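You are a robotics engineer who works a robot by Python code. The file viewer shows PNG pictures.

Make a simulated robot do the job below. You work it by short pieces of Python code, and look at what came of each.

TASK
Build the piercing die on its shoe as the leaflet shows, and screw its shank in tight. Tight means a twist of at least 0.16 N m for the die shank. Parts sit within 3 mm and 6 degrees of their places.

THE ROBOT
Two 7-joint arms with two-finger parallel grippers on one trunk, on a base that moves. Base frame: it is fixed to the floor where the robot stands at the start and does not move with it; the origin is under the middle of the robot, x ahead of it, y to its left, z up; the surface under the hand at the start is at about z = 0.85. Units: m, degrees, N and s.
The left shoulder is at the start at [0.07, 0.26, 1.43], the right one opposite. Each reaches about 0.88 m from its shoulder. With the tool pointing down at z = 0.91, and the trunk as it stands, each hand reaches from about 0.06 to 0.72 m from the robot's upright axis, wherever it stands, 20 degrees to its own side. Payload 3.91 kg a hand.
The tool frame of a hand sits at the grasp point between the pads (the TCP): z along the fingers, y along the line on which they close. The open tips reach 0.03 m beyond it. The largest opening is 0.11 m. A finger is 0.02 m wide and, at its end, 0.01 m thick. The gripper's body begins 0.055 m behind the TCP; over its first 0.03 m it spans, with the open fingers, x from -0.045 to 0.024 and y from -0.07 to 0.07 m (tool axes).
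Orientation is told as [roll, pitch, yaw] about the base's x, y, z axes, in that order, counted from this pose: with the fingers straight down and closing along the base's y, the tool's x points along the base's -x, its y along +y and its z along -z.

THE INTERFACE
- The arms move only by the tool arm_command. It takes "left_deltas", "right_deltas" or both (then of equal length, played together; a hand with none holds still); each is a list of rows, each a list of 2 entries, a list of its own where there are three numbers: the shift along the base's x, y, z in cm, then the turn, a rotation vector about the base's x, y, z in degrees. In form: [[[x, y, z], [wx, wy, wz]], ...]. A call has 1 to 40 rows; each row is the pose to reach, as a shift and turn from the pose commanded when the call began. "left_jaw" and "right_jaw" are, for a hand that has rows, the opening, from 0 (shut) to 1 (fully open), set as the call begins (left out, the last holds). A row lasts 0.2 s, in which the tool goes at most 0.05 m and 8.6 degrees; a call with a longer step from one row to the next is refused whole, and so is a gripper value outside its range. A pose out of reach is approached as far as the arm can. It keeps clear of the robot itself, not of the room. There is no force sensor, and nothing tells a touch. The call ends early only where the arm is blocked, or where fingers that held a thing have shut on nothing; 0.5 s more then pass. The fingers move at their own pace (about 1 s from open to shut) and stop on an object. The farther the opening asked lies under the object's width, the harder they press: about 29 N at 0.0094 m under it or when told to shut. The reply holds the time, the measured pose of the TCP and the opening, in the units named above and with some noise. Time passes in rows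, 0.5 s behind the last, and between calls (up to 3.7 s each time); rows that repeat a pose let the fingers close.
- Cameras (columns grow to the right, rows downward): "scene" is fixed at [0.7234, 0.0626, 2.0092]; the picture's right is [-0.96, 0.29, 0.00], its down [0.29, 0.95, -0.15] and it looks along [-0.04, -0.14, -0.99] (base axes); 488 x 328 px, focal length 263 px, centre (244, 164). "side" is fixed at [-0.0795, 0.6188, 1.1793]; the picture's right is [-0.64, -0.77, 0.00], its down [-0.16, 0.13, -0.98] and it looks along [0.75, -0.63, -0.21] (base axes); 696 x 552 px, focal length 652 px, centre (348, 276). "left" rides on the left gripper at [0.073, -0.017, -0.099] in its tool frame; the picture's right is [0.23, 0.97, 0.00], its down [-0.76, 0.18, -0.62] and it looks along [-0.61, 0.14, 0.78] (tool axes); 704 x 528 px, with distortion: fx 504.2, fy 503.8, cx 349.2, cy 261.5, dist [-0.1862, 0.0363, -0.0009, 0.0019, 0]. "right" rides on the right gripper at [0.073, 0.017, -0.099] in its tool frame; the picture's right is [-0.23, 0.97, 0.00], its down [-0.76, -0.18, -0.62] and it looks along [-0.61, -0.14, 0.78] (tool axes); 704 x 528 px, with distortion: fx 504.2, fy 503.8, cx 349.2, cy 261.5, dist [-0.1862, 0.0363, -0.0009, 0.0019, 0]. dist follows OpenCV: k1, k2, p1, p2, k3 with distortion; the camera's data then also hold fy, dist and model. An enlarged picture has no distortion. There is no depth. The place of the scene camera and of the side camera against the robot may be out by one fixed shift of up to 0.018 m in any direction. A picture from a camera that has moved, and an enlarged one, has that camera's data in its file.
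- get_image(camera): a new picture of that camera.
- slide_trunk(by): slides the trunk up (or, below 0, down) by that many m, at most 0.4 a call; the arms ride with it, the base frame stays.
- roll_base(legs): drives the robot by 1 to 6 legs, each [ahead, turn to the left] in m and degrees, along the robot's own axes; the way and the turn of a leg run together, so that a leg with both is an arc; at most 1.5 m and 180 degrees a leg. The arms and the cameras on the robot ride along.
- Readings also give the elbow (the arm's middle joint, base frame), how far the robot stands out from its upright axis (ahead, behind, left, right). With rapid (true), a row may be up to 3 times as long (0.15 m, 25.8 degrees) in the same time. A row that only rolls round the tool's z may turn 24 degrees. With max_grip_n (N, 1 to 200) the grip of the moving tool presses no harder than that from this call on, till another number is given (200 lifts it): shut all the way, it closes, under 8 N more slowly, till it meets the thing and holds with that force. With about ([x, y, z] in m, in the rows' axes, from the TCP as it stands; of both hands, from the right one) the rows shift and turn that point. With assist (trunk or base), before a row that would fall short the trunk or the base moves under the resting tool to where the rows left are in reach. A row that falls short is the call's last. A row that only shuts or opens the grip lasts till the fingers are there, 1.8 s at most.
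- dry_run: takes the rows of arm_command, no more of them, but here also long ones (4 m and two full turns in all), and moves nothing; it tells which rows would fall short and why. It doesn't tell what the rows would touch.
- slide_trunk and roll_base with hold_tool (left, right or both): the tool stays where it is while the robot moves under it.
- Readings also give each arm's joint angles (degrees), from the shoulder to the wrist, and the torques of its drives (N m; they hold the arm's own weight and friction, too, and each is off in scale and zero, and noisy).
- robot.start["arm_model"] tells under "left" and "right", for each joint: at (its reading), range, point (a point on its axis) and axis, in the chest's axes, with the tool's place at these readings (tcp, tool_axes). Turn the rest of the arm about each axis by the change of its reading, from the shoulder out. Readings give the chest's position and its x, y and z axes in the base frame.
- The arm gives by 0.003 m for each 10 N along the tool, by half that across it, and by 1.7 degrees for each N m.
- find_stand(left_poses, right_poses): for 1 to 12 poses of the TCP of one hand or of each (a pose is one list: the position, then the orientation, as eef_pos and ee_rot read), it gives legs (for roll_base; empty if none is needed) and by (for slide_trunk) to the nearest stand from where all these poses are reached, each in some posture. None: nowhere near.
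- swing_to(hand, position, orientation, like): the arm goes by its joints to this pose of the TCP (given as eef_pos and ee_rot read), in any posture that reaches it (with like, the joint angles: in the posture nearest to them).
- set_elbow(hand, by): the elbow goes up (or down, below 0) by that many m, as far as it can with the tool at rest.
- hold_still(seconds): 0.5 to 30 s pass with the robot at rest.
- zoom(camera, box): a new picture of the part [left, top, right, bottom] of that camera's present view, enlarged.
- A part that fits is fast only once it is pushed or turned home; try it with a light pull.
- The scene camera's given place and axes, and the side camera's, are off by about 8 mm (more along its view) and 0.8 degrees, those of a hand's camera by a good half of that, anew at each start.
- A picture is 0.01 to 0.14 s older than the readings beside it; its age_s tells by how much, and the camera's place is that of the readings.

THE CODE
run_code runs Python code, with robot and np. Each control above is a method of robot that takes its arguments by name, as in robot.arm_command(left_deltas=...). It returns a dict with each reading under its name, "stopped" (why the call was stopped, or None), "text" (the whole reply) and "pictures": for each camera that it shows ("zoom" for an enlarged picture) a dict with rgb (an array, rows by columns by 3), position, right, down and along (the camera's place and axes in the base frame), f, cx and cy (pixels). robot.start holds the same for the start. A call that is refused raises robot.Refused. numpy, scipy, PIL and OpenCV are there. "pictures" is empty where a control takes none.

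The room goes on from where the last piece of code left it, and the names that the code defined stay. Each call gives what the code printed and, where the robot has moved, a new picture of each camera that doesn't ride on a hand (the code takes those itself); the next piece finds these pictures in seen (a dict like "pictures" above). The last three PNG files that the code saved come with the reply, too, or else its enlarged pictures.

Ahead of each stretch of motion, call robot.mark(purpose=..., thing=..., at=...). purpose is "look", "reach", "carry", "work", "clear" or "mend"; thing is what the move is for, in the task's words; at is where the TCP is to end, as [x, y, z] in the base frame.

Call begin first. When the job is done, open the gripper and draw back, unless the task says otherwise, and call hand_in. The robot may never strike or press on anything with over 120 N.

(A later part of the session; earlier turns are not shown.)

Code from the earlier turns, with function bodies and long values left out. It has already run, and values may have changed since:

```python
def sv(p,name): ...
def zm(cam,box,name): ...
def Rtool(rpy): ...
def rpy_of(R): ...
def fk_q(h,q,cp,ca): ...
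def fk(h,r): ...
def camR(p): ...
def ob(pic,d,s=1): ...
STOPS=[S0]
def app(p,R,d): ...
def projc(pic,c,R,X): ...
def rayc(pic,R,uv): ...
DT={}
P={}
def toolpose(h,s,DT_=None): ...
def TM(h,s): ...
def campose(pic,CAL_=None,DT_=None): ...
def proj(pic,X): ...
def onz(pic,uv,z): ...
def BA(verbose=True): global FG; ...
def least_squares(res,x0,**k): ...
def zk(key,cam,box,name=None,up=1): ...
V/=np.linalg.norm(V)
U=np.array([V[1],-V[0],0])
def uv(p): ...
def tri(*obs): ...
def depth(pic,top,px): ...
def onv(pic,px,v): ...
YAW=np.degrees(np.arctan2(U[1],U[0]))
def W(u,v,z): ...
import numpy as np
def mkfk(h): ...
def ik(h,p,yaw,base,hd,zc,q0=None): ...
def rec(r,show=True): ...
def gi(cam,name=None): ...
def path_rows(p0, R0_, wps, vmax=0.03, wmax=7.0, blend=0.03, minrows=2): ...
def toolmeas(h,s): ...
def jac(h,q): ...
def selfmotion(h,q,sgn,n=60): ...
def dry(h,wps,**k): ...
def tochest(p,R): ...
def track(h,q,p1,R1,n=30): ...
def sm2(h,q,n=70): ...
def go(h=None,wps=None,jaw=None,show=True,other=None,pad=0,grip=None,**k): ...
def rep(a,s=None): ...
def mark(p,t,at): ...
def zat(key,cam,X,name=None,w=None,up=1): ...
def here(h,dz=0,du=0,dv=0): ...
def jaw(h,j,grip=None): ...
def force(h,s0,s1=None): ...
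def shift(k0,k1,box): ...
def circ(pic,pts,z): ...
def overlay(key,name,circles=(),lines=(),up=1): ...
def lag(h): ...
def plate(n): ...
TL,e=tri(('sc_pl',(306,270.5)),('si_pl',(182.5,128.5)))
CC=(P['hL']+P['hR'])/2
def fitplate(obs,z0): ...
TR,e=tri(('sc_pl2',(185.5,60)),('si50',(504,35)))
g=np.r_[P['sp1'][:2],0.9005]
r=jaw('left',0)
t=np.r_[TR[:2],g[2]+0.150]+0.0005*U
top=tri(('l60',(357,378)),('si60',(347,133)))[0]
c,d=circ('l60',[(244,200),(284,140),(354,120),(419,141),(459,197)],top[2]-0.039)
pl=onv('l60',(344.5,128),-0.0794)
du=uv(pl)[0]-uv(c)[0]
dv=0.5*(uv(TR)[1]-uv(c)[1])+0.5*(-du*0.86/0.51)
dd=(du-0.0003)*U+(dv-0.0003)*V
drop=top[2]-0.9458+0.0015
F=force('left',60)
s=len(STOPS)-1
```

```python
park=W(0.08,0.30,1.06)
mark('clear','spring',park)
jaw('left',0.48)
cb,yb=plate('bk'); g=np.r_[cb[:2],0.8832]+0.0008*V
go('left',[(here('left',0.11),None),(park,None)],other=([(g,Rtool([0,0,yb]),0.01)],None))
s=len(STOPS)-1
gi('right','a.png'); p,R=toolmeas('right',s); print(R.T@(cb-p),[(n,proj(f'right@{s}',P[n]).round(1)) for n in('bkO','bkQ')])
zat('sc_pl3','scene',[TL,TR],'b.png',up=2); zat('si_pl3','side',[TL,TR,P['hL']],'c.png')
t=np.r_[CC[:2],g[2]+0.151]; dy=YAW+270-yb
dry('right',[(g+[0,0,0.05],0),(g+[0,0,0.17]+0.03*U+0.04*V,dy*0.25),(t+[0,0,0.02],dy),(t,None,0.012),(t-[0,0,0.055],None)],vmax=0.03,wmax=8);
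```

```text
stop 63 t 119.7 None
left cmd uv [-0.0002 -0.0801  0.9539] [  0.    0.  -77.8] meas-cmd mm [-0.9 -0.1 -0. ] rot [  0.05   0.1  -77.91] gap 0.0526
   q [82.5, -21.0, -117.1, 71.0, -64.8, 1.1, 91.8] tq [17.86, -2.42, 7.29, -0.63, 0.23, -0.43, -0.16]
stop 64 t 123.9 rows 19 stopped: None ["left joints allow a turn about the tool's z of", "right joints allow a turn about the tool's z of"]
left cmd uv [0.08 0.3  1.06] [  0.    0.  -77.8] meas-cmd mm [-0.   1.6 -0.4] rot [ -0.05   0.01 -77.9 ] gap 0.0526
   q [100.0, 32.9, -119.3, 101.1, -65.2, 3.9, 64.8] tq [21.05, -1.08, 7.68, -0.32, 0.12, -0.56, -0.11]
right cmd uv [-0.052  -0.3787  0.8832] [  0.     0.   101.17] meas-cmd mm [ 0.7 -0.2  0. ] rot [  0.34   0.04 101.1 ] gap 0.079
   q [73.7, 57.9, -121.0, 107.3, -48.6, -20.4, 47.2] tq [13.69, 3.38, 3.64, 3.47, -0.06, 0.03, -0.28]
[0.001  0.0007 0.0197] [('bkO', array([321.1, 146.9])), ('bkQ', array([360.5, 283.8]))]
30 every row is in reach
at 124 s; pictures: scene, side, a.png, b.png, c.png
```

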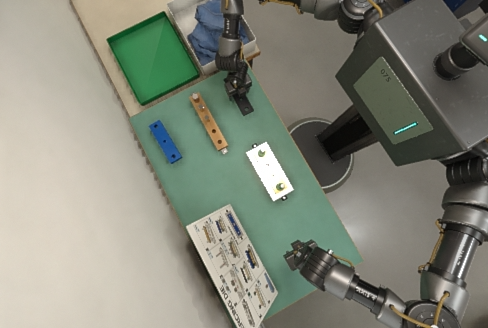

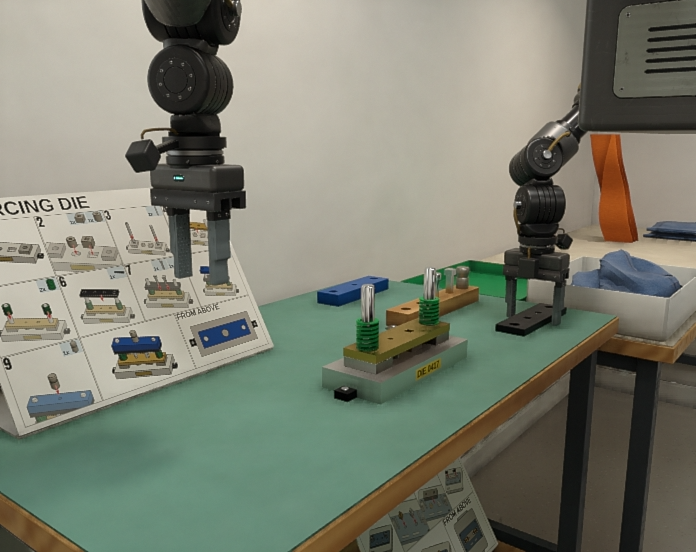

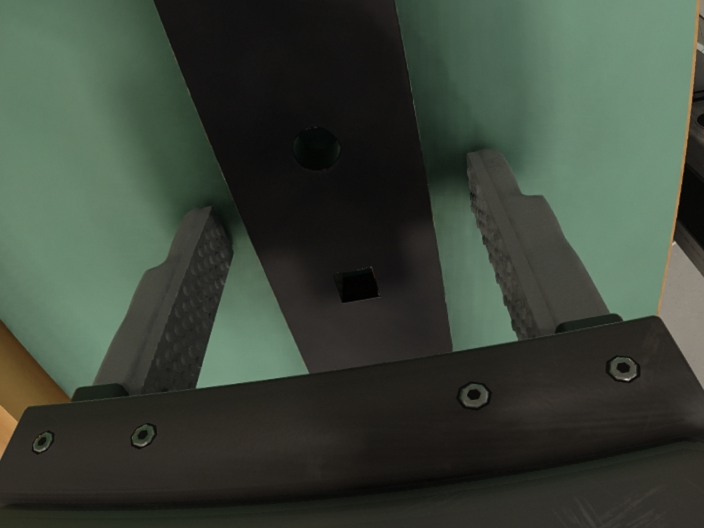

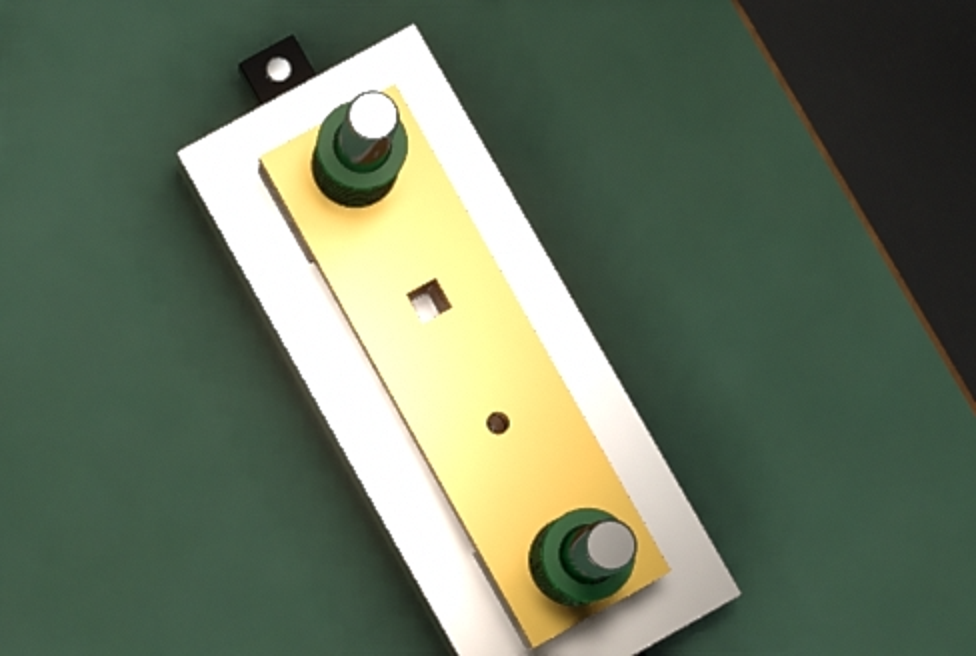

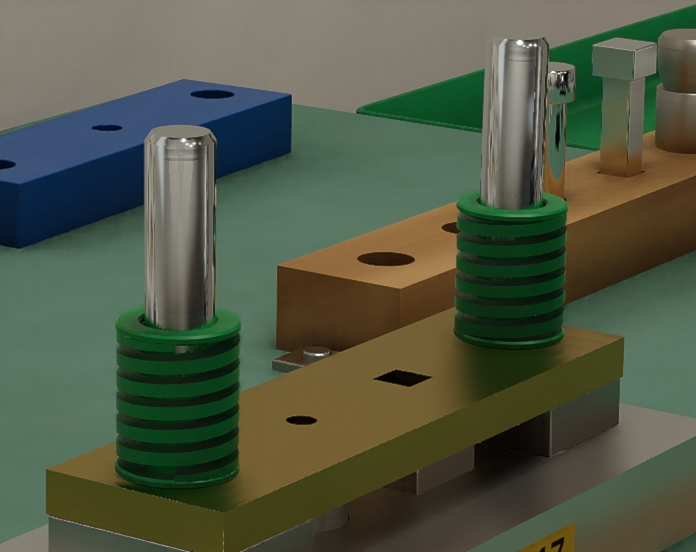

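```python
TL,e=tri(('sc_pl3',(305.5,272.5)),('si_pl3',(181,131.5))); print(uv(TL),e)
TR,e=tri(('sc_pl3',(186.7,57.5)),('si_pl3',(518,37))); print(uv(TR),e)
mark('reach','punch plate',g)
r=jaw('right',0); assert 0.05<r['right_finger_gap']<0.06
t=np.r_[((TL+TR)/2)[:2],g[2]+0.150]-0.0008*V
mark('carry','punch plate',np.r_[CC[:2],g[2]+0.096])
go('right',[(g+[0,0,0.04],0,0.02),(g+[0,0,0.17]+0.03*U+0.04*V,dy*0.22),(t+[0,0,0.022],dy),(t,None,0.011)],vmax=0.03,wmax=8)
s=len(STOPS)-1
zk(f'r{s}','right',[130,60,590,400],'a.png'); zat(f'sc{s}','scene',[TL,TR],'b.png',up=2); zat(f'si{s}','side',[TL+0.02*V+0.03*U,TR-0.02*V-0.03*U],'c.png')
```

```text
[0.0002 0.0809 0.9952] [0.04, 0.04]
[-0.0016 -0.0804  0.9946] [0.15, 0.15]
stop 65 t 125.1 None
right cmd uv [-0.052  -0.3787  0.8832] [  0.     0.   101.17] meas-cmd mm [ 0.6 -0.7 -0.3] rot [  0.12   0.04 100.99] gap 0.0556
   q [73.6, 58.0, -121.0, 107.3, -48.5, -20.5, 47.2] tq [12.83, 2.96, 3.02, 3.67, -0.17, 0.37, -0.07]
stop 66 t 131.6 rows 29 stopped: None ["right joints allow a turn about the tool's z of"]
right cmd uv [-0.0007 -0.0005  1.0332] [  0.    0.  -77.8] meas-cmd mm [-0.1 -0.9 -0.2] rot [  0.06   0.27 -78.05] gap 0.0556
   q [94.1, 2.3, -114.0, 105.2, -65.7, -2.2, -76.3] tq [23.73, -0.05, 8.45, 1.28, 0.03, 0.11, -0.26]
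at 132 s; pictures: scene, side, a.png, b.png, c.png
```

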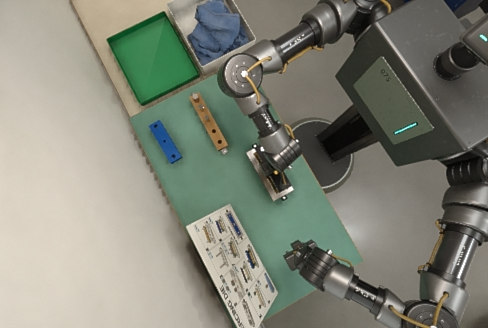

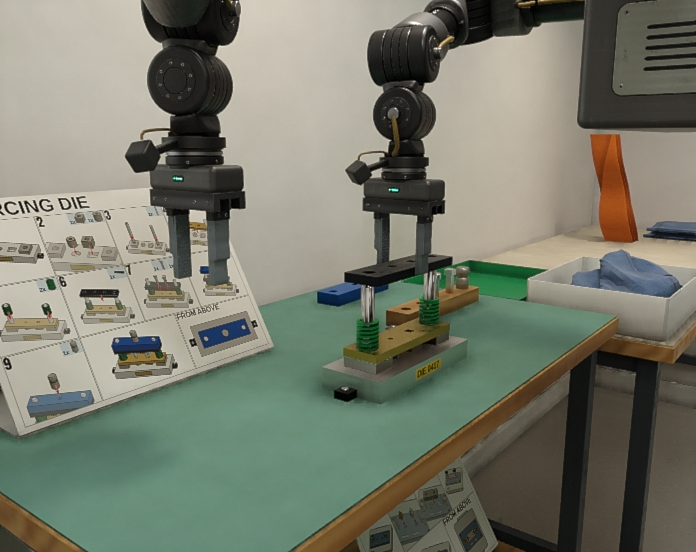

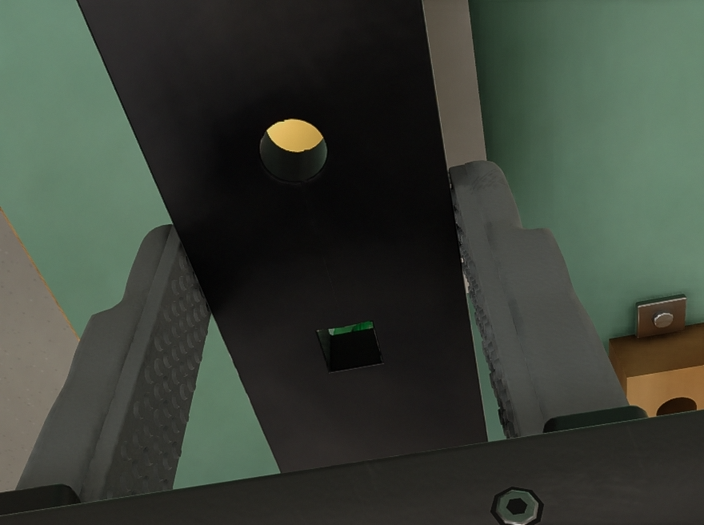

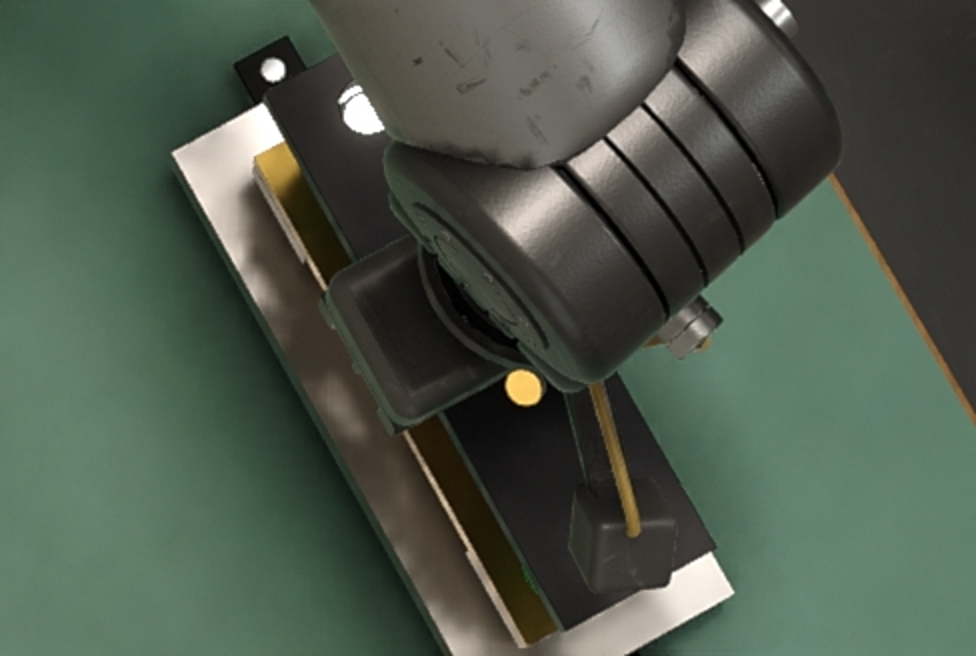

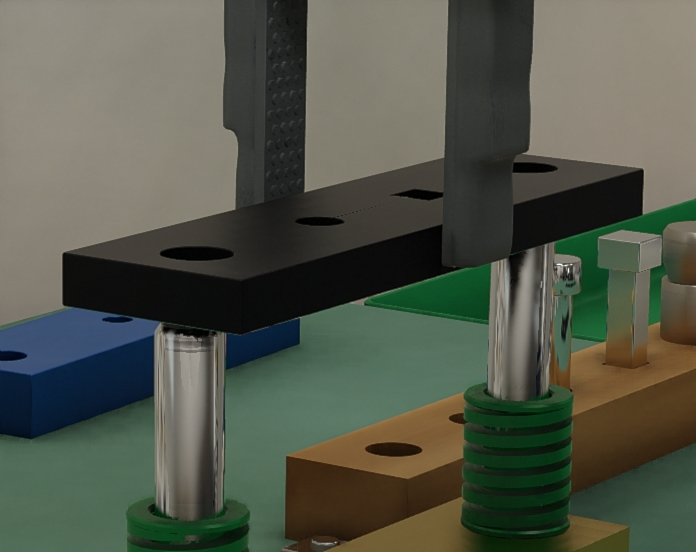

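```python
x=fitplate({'si66':dict(LF=(62,254),LN=(245,280),RN=(645,169),L=(197,253.5),O=(319,221),Q=(420,194)),'sc66':dict(LF=(565,631),LN=(718,548),RF=(265,92)),'r66':dict(O=(294,152),Q=(350,346))},1.013)
print(uv(TL),uv(TR))
```

```text
center [-0.0005 -0.0011  1.0127] rot uvz deg [ 0.1   0.37 -0.12] res 2.6
L [-0.0003  0.0789  1.0128] R [-0.0006 -0.081   1.0125]
[0.0002 0.0809 0.9952] [-0.0016 -0.0804  0.9946]
at 132 s; pictures: none, as the robot has not moved
```

```python
dd=-0.0002*U+0.0013*V
go('right',[(here('right',-0.002)+dd,0,0.002),(here('right',-0.015)+dd,None,0.005)]); F=force('right',66)
s=len(STOPS)-1; zat(f'si{s}','side',[TL+0.02*V+0.03*U,TR-0.02*V-0.03*U],'b.png')
assert lag('right')<0.002 and F[2]>-6
print(shift('si66',f'si{s}',(560,155,655,215)),shift('si66',f'si{s}',(150,235,260,320)))
```

```text
stop 67 t 133.4 rows 6 stopped: None ["right joints allow a turn about the tool's z of"]
right cmd uv [-0.0009  0.0008  1.0182] [  0.    0.  -77.8] meas-cmd mm [ 1.1 -0.3 -0.9] rot [  0.07   0.19 -78.07] gap 0.0556
   q [92.4, 1.8, -115.0, 103.5, -65.0, -3.4, -77.4] tq [23.38, 0.61, 8.23, 0.73, -0.07, -0.17, -0.29]
force by hand (u,v,z) N [ 1.7 -0.4 -2. ] Nm [0.12 0.05 0.03]
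[-4.87 52.13  0.94] [-5.38 59.63  0.96]
at 133 s; pictures: scene, side, b.png
```

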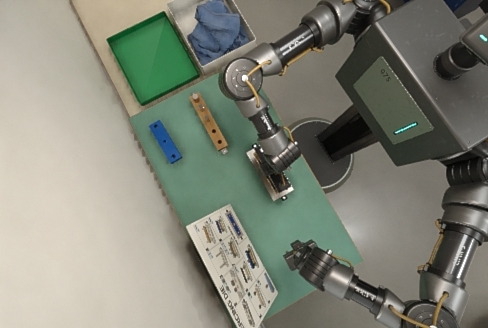

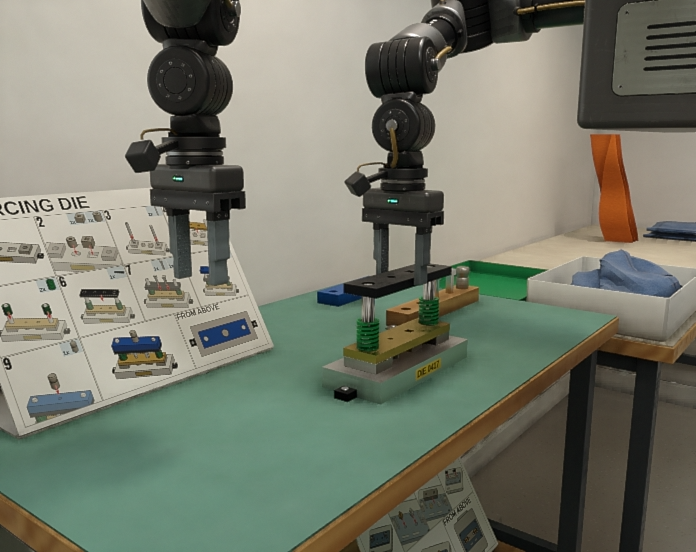

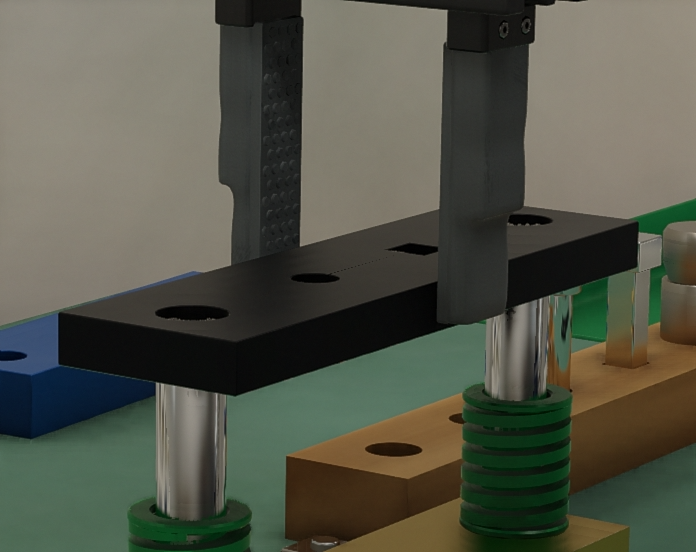

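```python
dd=-0.0003*U
go('right',[(here('right',-0.032)+dd,None,0.012),(here('right',-0.0395)+dd,None,0.005)]); F=force('right',66)
s=len(STOPS)-1; zat(f'si{s}','side',[TL,TR,P['hL']],'b.png')
assert lag('right')<0.003
mark('clear','punch plate',here('right',0.07))
jaw('right',0.68)
g=np.r_[P['rp'][:2],0.9495]
go('right',[(here('right',0.035),None)],show=False)
mark('reach','round punch',g)
go('right',[(here('right',0.04),None),(g+[0,0,0.1]+0.1*V-0.03*U,None),(g+[0,0,0.03],None)],jaw=0.36)
s=len(STOPS)-1
zat(f'r{s}','right',[P['rp'],P['qp'],P['rp']-[0,0,.05]],'a.png',330); print(proj(f'r{s}',P['rp']),proj(f'r{s}',P['qp']))
zat('sc_pl4','scene',[TL,TR],'b.png',up=2); zat('si_pl4','side',[TL,TR,P['hL']],'c.png')
```

```text
stop 68 t 134.8 rows 6 stopped: None ["right joints allow a turn about the tool's z of"]
right cmd uv [-0.0012  0.0008  0.9787] [  0.    0.  -77.8] meas-cmd mm [0.3 0.4 1.8] rot [  0.12   0.17 -78.  ] gap 0.0556
   q [88.2, 0.9, -117.4, 99.8, -63.1, -6.5, -80.0] tq [21.89, 0.18, 7.89, 2.05, 0.22, 0.04, -0.36]
force by hand (u,v,z) N [-1.8 -1.3 -3.6] Nm [ 0.52 -0.35  0.1 ]
stop 69 t 135.5 None
right cmd uv [-0.0012  0.0008  0.9787] [  0.    0.  -77.8] meas-cmd mm [-0.7  0.3  0.2] rot [  0.14   0.17 -78.  ] gap 0.0749
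   q [88.0, 0.9, -117.5, 99.7, -63.0, -6.7, -80.1] tq [19.01, 1.3, 4.99, 1.39, 0.07, -0.05, -0.42]
stop 71 t 140.3 rows 16 stopped: None ["right joints allow a turn about the tool's z of"]
right cmd uv [ 0.13   -0.3287  0.9795] [  0.    0.  -77.8] meas-cmd mm [-1.2 -0.2  0.3] rot [  0.09   0.24 -78.04] gap 0.0397
   q [91.5, 38.6, -124.0, 84.3, -57.0, 4.3, -131.1] tq [20.87, 0.64, 5.51, 0.05, -0.02, -0.13, -0.27]
[317.5685 206.2328] [383.0777 442.9317]
at 140 s; pictures: scene, side, a.png, b.png, c.png
```

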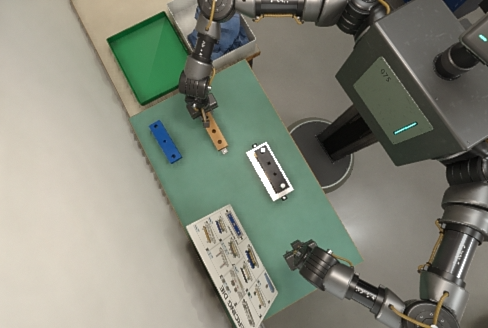

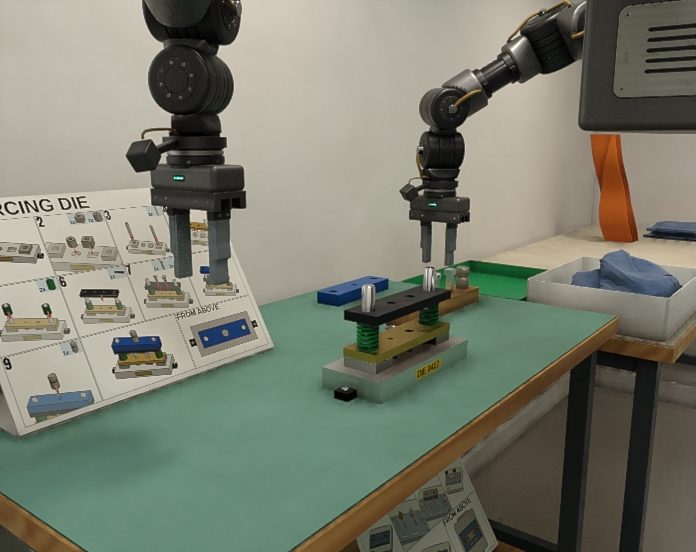

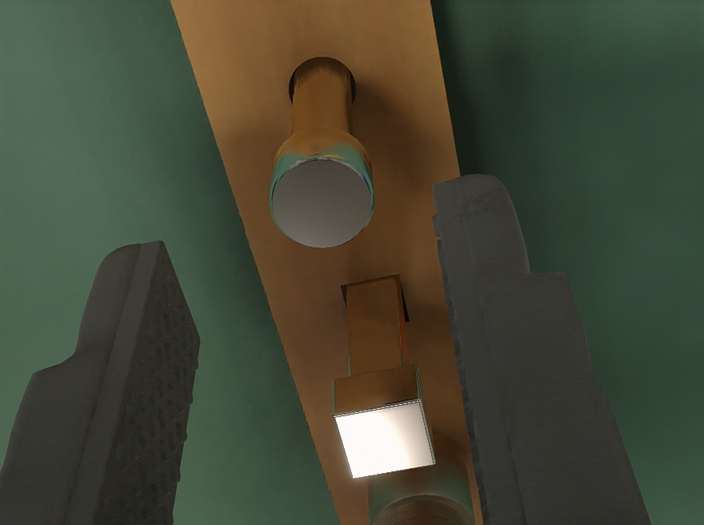

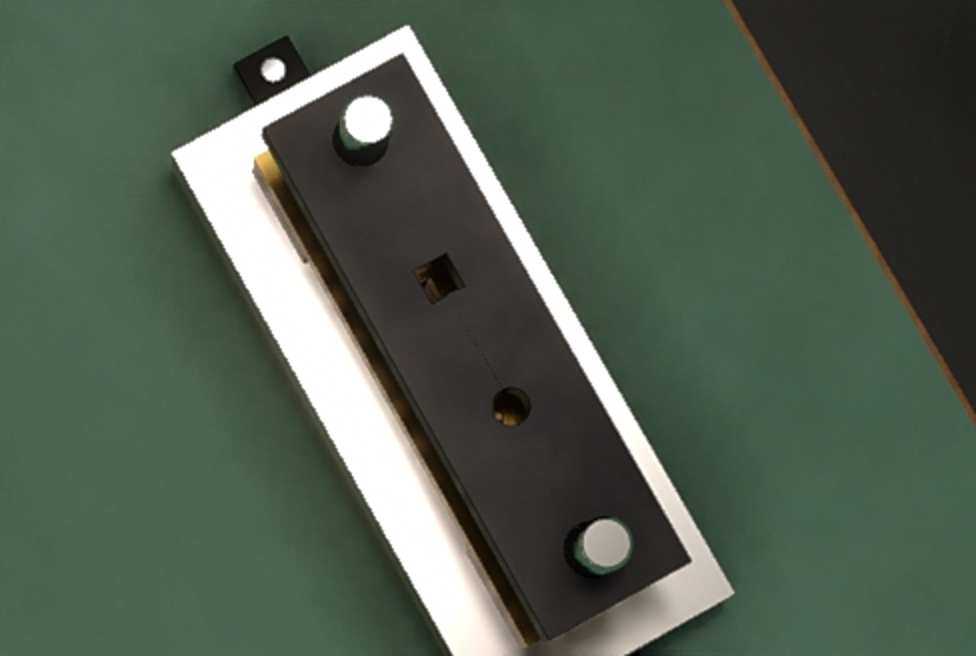

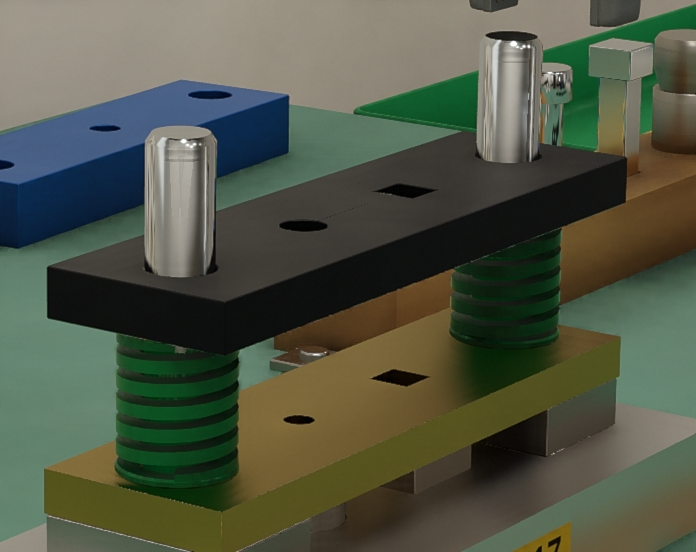

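```python
def quadc(a,b,c,d):
    h=lambda p:np.r_[p,1]; x=np.cross(np.cross(h(a),h(c)),np.cross(h(b),h(d))); return x[:2]/x[2]
qc=quadc((334,416),(420,400),(436,464),(353,479))
ob('r71',dict(rp=(322.5,204.5),qp=qc)); BA(False); print(DT[('right',71)],uv(P['rp']),uv(P['qp']))
c,d=circ('r71',[(289,88),(299,66),(322,57),(346,66),(356,90)],P['rkLN'][2]); print('rack hole',uv(c),d)
print('sq head',[uv(onz('r71',p,P['qp'][2])) for p in[(334,416),(420,400),(436,464),(353,479)]])
print('sq hole',[uv(onz('r71',p,P['rkLN'][2])) for p in[(340,285),(399,274),(409,320)]])
xk=fitplate({'si_pl4':dict(LF=(47,266),LN=(226,302),RN=(627,156),O=(303,225.5),Q=(406,190.5)),'sc_pl4':dict(LF=(549,639),LN=(691,560),RF=(265,128),RN=(403,54),O=(511,406),Q=(440,278.5))},0.96)
xb=fitplate({'si_pl4':dict(LF=(44,468),LN=(222,512),RN=(620,337),O=(299,419.5),Q=(401,378)),'sc_pl3':dict(LF=(533,647),LN=(669,570),RF=(260,158),RN=(395,85),O=(498,423),Q=(429,301))},0.906)
print('head bottom',depth('si25',P['rp'],(523.5,317)),depth('si25',P['rp'],(525,284)))
```

```text
[-0.0001 -0.0004 -0.0002  0.0003 -0.0003  0.    ] [ 0.1303 -0.3289  0.9291] [ 0.1305 -0.3842  0.929 ]
rack hole [ 0.1303 -0.3288  0.8792] 0.014039690351887294
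sq head [array([ 0.1217, -0.3754,  0.929 ]), array([ 0.1391, -0.3752,  0.929 ]), array([ 0.1394, -0.3928,  0.929 ]), array([ 0.1218, -0.3931,  0.929 ])]
sq hole [array([ 0.1233, -0.3768,  0.8792]), array([ 0.1375, -0.377 ,  0.8792]), array([ 0.1374, -0.3905,  0.8792])]
center [-0.0009  0.0007  0.9602] rot uvz deg [-0.05 -0.07 -0.11] res 3.0
L [-0.0007  0.0807  0.9601] R [-0.0011 -0.0793  0.9602]
center [-0.0001  0.0005  0.9062] rot uvz deg [ 0.03 -0.13 -0.14] res 1.5
L [0.0001 0.0805 0.9062] R [-0.0003 -0.0795  0.9061]
head bottom (np.float64(0.9178337537065815), np.float64(1.2238613121531154)) (np.float64(0.9290337537065815), np.float64(0.6885456067095568))
at 140 s; pictures: none, as the robot has not moved
```

```python
g=np.r_[P['rp'][:2],0.9497]
go('right',[(g,None)],vmax=0.015)
r=jaw('right',0); assert 0.014<r['right_finger_gap']<0.022
HO=W(-0.0008,0.0257,0.9602); HQ=W(-0.00095,-0.0243,0.9602)
t=np.r_[HO[:2],g[2]+0.112]
mark('carry','round punch',np.r_[HO[:2],g[2]+0.043])
go('right',[(g+[0,0,0.035],None,0.015),(W(0.065,-0.08,t[2]+0.02),None),(t+[0,0,0.02],None),(t,None,0.011)])
s=len(STOPS)-1
zat(f'r{s}','right',[HO,HO+[0,0,0.08]],'a.png',300); zat(f'r{s}z','right',HO+[0,0,0.008],'b.png'); zat(f'si{s}','side',HO+[0,0,0.035],'c.png')
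```

```text
stop 72 t 141.5 rows 4 stopped: None ["right joints allow a turn about the tool's z of"]
right cmd uv [ 0.1303 -0.3289  0.9497] [  0.    0.  -77.8] meas-cmd mm [-0.2 -0.9 -0.6] rot [  0.09   0.19 -78.02] gap 0.0397
   q [87.8, 37.3, -124.4, 80.6, -54.2, 3.8, -132.7] tq [20.77, 0.95, 4.61, 0.48, 0.15, -0.16, -0.36]
stop 73 t 142.2 None
right cmd uv [ 0.1303 -0.3289  0.9497] [  0.    0.  -77.8] meas-cmd mm [ 0.4 -1.4  0.3] rot [  0.04   0.17 -78.03] gap 0.017
   q [87.9, 37.3, -124.4, 80.6, -54.3, 3.8, -132.7] tq [20.11, 0.08, 4.7, 0.62, 0.06, -0.02, -0.33]
stop 74 t 146.4 rows 19 stopped: None ["right joints allow a turn about the tool's z of"]
right cmd uv [-0.0008  0.0257  1.0617] [  0.    0.  -77.8] meas-cmd mm [-0.5 -0.8  0.3] rot [  0.02   0.18 -77.98] gap 0.017
   q [97.2, -0.9, -111.1, 103.7, -67.6, 2.0, -74.2] tq [18.88, 1.5, 6.29, 0.82, 0.01, -0.1, -0.36]
at 146 s; pictures: scene, side, a.png, b.png, c.png
```

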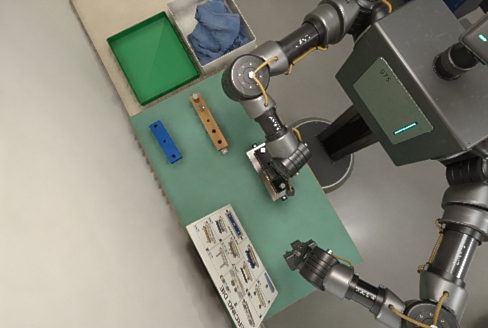

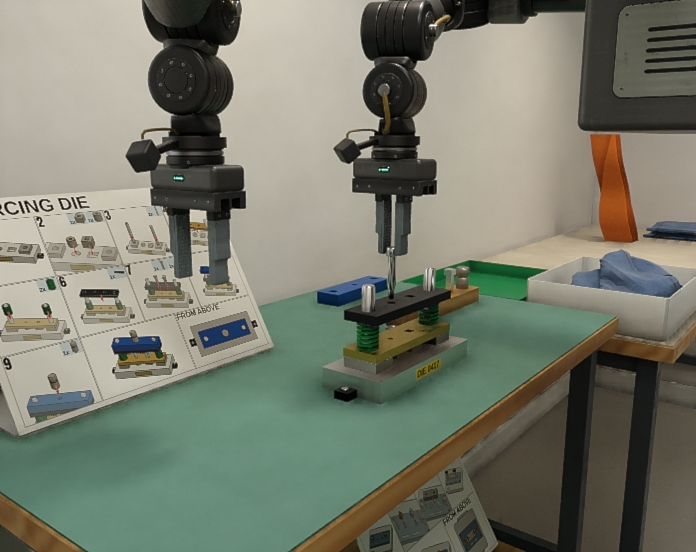

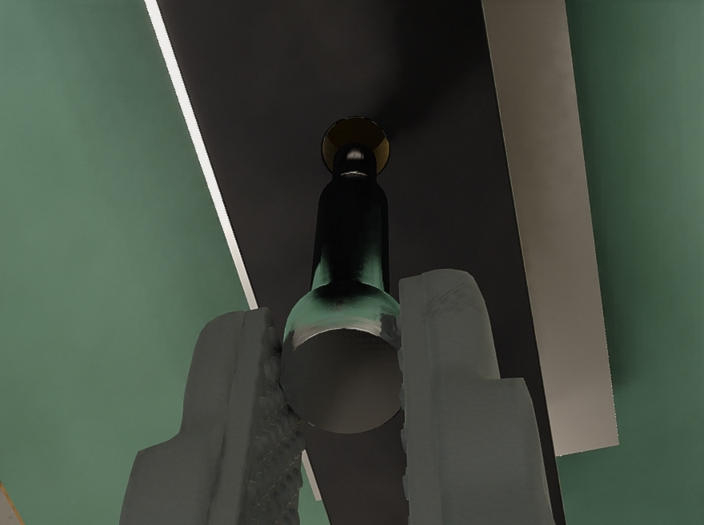

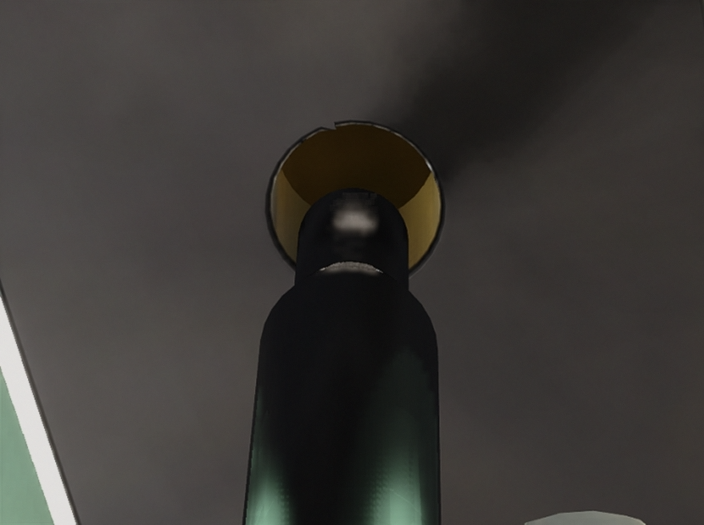

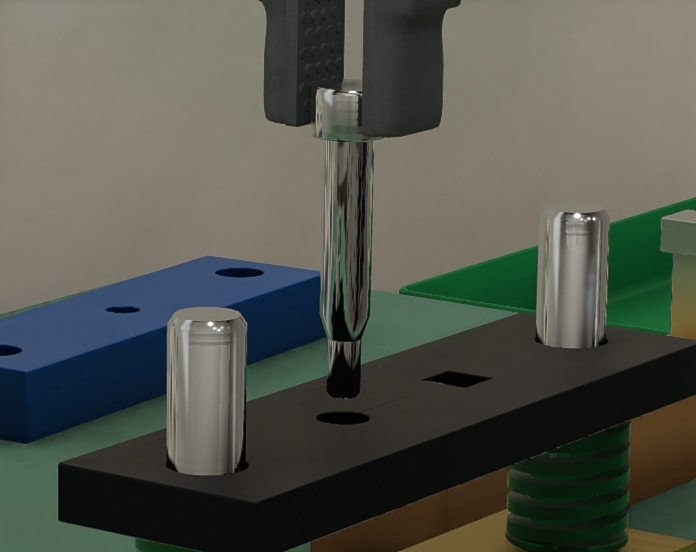

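```python
tip,e=tri(('r74z',(353,243)),('si74',(343.5,391))); hd,e2=tri(('r74',(346,383)),('si74',(350,88))); ho=onz('r74z',(355,210),0.9602)
print(uv(tip),e,uv(hd),e2,uv(ho))
dd=ho-tip+0.0003*U; dd[2]=0; print(dd); assert np.linalg.norm(dd)<0.0015
go('right',[(here('right',-0.015)+dd,None,0.01),(here('right',-0.03)+dd,None,0.007),(here('right',-0.0575)+dd,None,0.01)]); F=force('right',74)
s=len(STOPS)-1
zat(f'r{s}','right',[HO,HO+[0,0,0.02]],'a.png',240); zat(f'si{s}','side',HO+[0,0,-0.015],'c.png')
```

```text
[-0.0008  0.0266  0.9668] [0.35, 0.35] [-0.0014  0.0261  1.0399] [0.09, 0.09] [-0.0005  0.0266  0.9602]
[0.0006 0.0002 0.    ]
stop 75 t 148.3 rows 8 stopped: None ["right joints allow a turn about the tool's z of"]
right cmd uv [-0.0002  0.0258  1.0042] [  0.    0.  -77.8] meas-cmd mm [-0.1 -0.9 -1.1] rot [ -0.09  -0.07 -77.98] gap 0.017
   q [90.8, -2.2, -115.3, 98.4, -64.8, -2.7, -78.1] tq [19.72, -0.01, 6.06, 0.09, 0.58, -0.44, -0.32]
force by hand (u,v,z) N [ 1.6  4.1 -1.2] Nm [-0.47 -0.   -0.03]
at 148 s; pictures: scene, side, a.png, c.png
```

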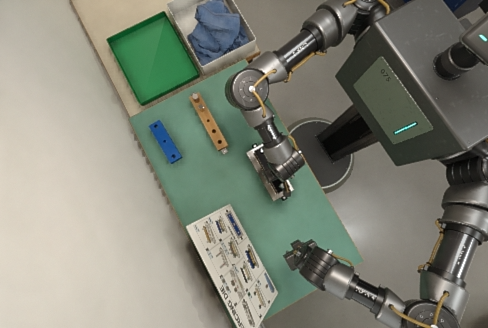

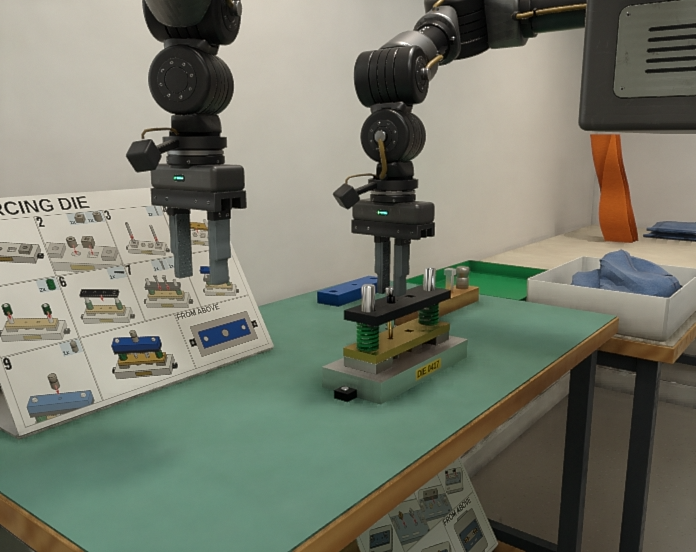

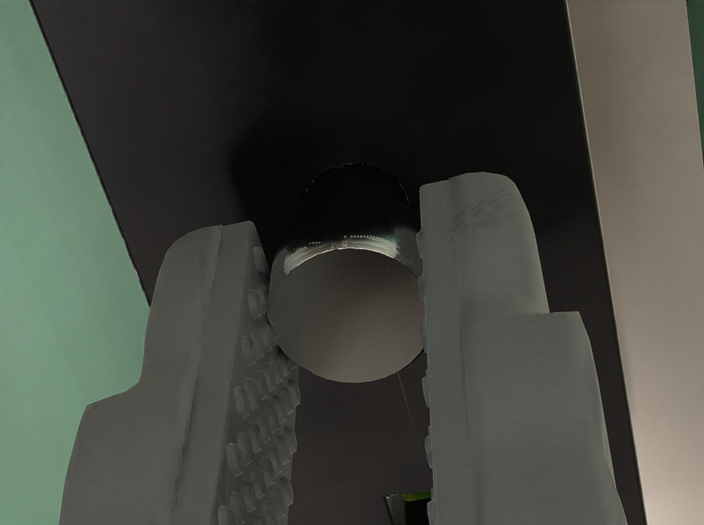

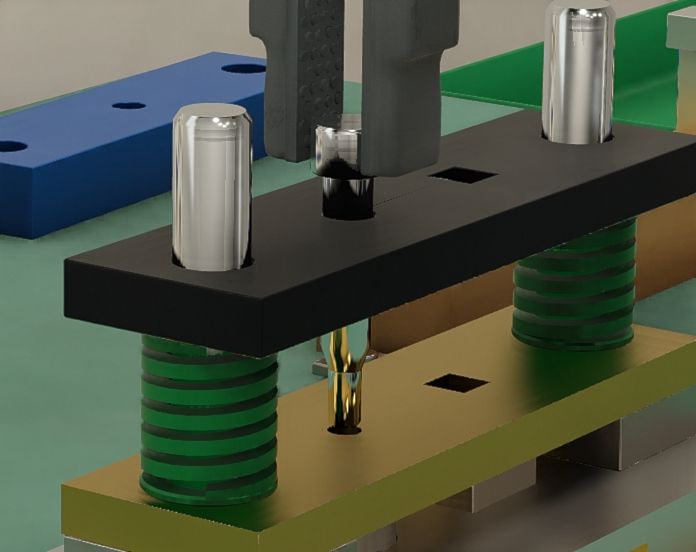

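```python
go('right',[(here('right',-0.011),None,0.004)]); F=force('right',75)
s=len(STOPS)-1
zat(f'r{s}','right',[HO,HO+[0,0,0.02]],'a.png',240); zat(f'si{s}','side',HO+[0,0,-0.015],'c.png')
```

```text
stop 76 t 149.5 rows 5 stopped: None ["right joints allow a turn about the tool's z of"]
right cmd uv [-0.0002  0.0258  0.9932] [  0.    0.  -77.8] meas-cmd mm [-0.2 -1.1 -0.6] rot [ -0.05   0.09 -78.06] gap 0.017
   q [89.6, -2.3, -116.1, 97.6, -64.1, -3.8, -78.7] tq [19.22, 0.32, 5.21, 1.32, 0.26, -0.36, -0.32]
force by hand (u,v,z) N [-3.1 -3.   0.2] Nm [ 0.4  -0.51  0.01]
at 150 s; pictures: scene, side, a.png, c.png
```

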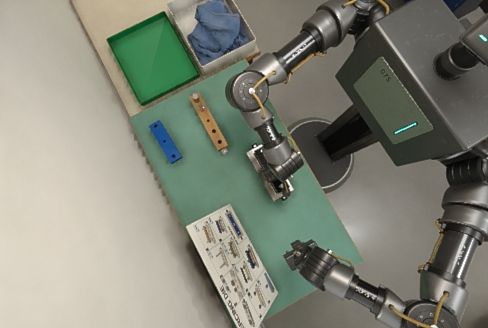

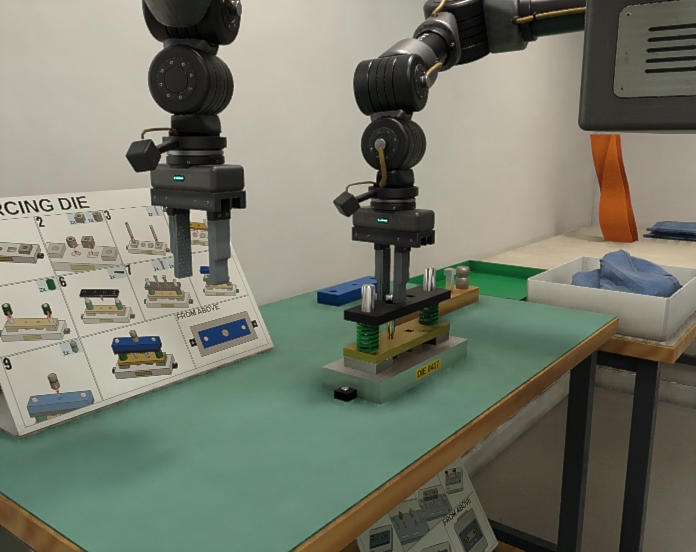

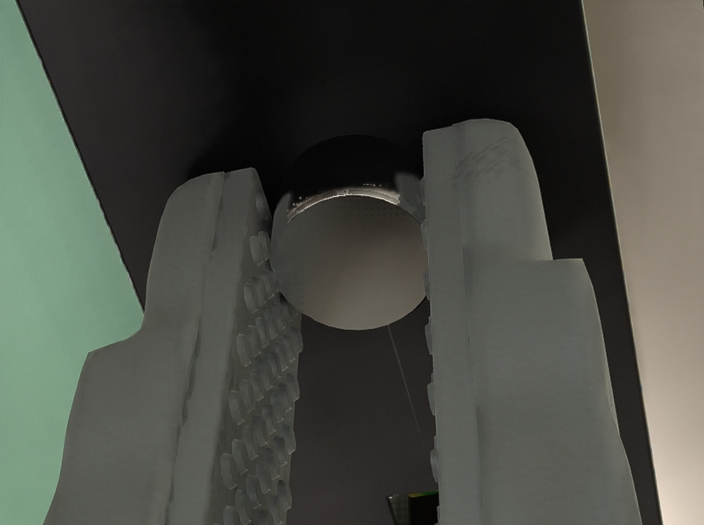

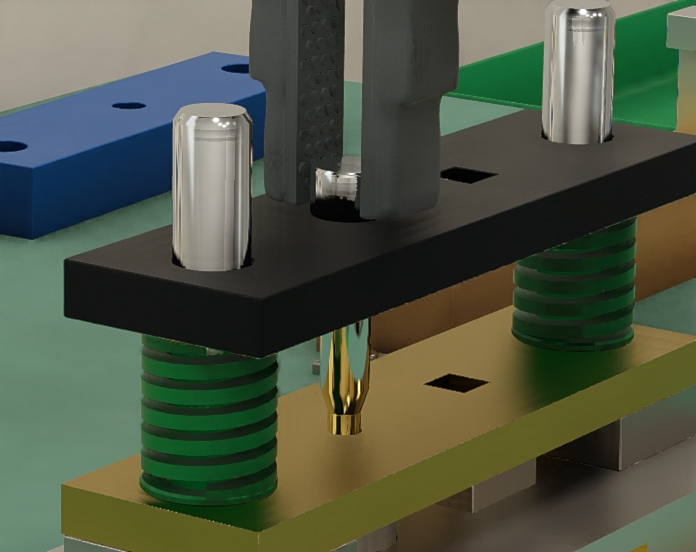

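```python
mark('clear','round punch',here('right',0.06))
jaw('right',0.36)
g=np.r_[P['qp'][:2],0.9499]+0.0008*V
mark('reach','square punch',g)
go('right',[(here('right',0.06),None),(g+[0,0,0.09]+0.12*V-0.03*U,Rtool([0,0,YAW-90+0.3])),(g+[0,0,0.035],None),(g,None,0.012)])
s=len(STOPS)-1
zat(f'r{s}','right',[P['qp'],P['qp']-[0,0,.05]],'a.png',330); print(proj(f'r{s}',P['qp'])); p,R=toolmeas('right',s); print(R.T@(P['qp']-p))
zat(f'si{s}','side',HO+[0,0,-0.015],'c.png')
```

```text
stop 77 t 150.7 None
right cmd uv [-0.0002  0.0258  0.9932] [  0.    0.  -77.8] meas-cmd mm [-0.  -0.8 -1.1] rot [ -0.07   0.08 -78.1 ] gap 0.04
   q [89.5, -2.3, -116.1, 97.5, -64.1, -3.8, -78.7] tq [19.99, 0.15, 5.65, 1.4, -0.1, 0.06, -0.31]
stop 78 t 155.5 rows 22 stopped: None ["right joints allow a turn about the tool's z of"]
right cmd uv [ 0.1305 -0.3834  0.9499] [  0.    0.  -77.5] meas-cmd mm [-0.2 -0.3  0.5] rot [ -0.07   0.19 -77.58] gap 0.04
   q [88.4, 41.5, -126.4, 77.2, -52.9, 6.7, -140.0] tq [19.36, 1.3, 4.34, 0.21, 0.13, -0.08, -0.2]
[353.1643 345.4141]
[-0.0006  0.0001  0.0208]
at 156 s; pictures: scene, side, a.png, c.png
```

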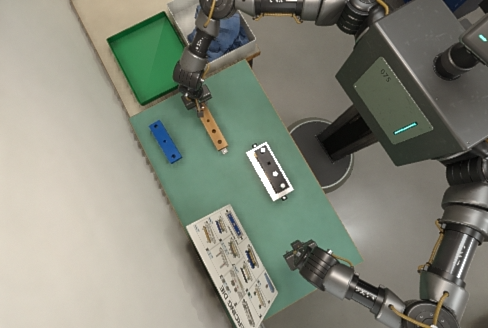

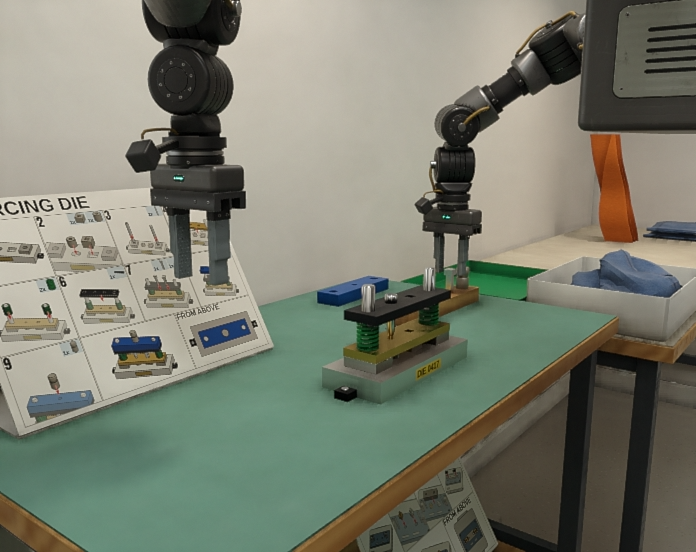

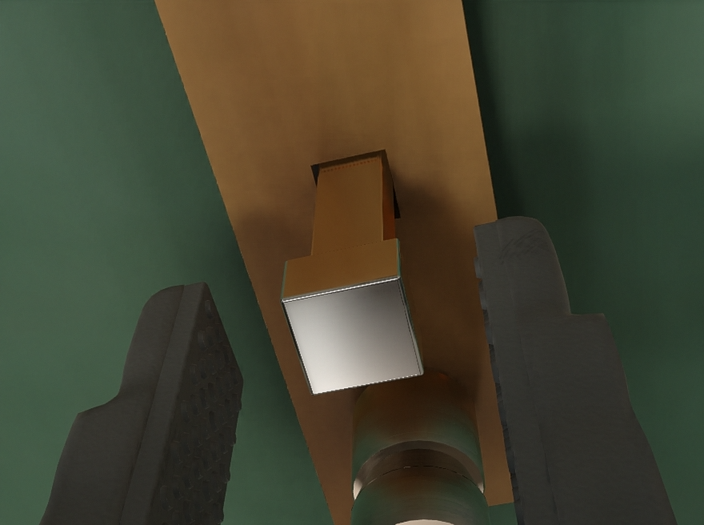

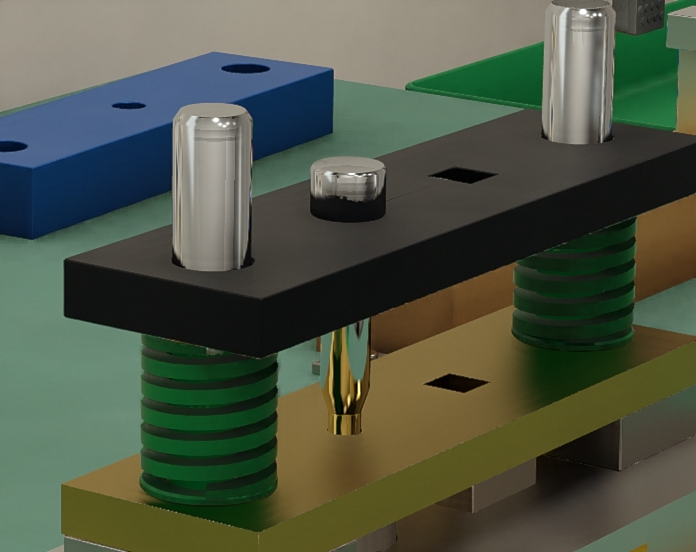

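```python
r=jaw('right',0); assert 0.014<r['right_finger_gap']<0.022
t=np.r_[HQ[:2],g[2]+0.110]+0.001*V+0.0003*U
mark('carry','square punch',np.r_[HQ[:2],g[2]+0.043])
go('right',[(g+[0,0,0.038],None,0.015),(W(0.08,-0.1,t[2]+0.02),Rtool([0,0,YAW-90])),(t+[0,0,0.02],None),(t,None,0.01)])
s=len(STOPS)-1
zat(f'r{s}','right',[HQ,HQ+[0,0,0.08]],'a.png',300); zat(f'r{s}z','right',HQ+[0,0,0.008],'b.png'); zat(f'si{s}','side',HQ+[0,0,0.035],'c.png')
```

```text
stop 79 t 156.3 None
right cmd uv [ 0.1305 -0.3834  0.9499] [  0.    0.  -77.5] meas-cmd mm [-0.2 -0.3  0.5] rot [ -0.07   0.19 -77.57] gap 0.0172
   q [88.4, 41.5, -126.4, 77.2, -52.9, 6.7, -140.0] tq [19.87, 1.22, 4.51, 0.42, -0.03, -0.04, -0.4]
stop 80 t 160.8 rows 20 stopped: None ["right joints allow a turn about the tool's z of"]
right cmd uv [-0.0006 -0.0233  1.0599] [  0.    0.  -77.8] meas-cmd mm [ 0.   0.3 -0.4] rot [  0.03   0.11 -77.58] gap 0.0174
   q [97.9, 5.9, -113.0, 110.3, -66.4, -0.2, -75.5] tq [19.63, 1.32, 5.42, 1.33, 0.02, -0.12, -0.35]
at 161 s; pictures: scene, side, a.png, b.png, c.png
```

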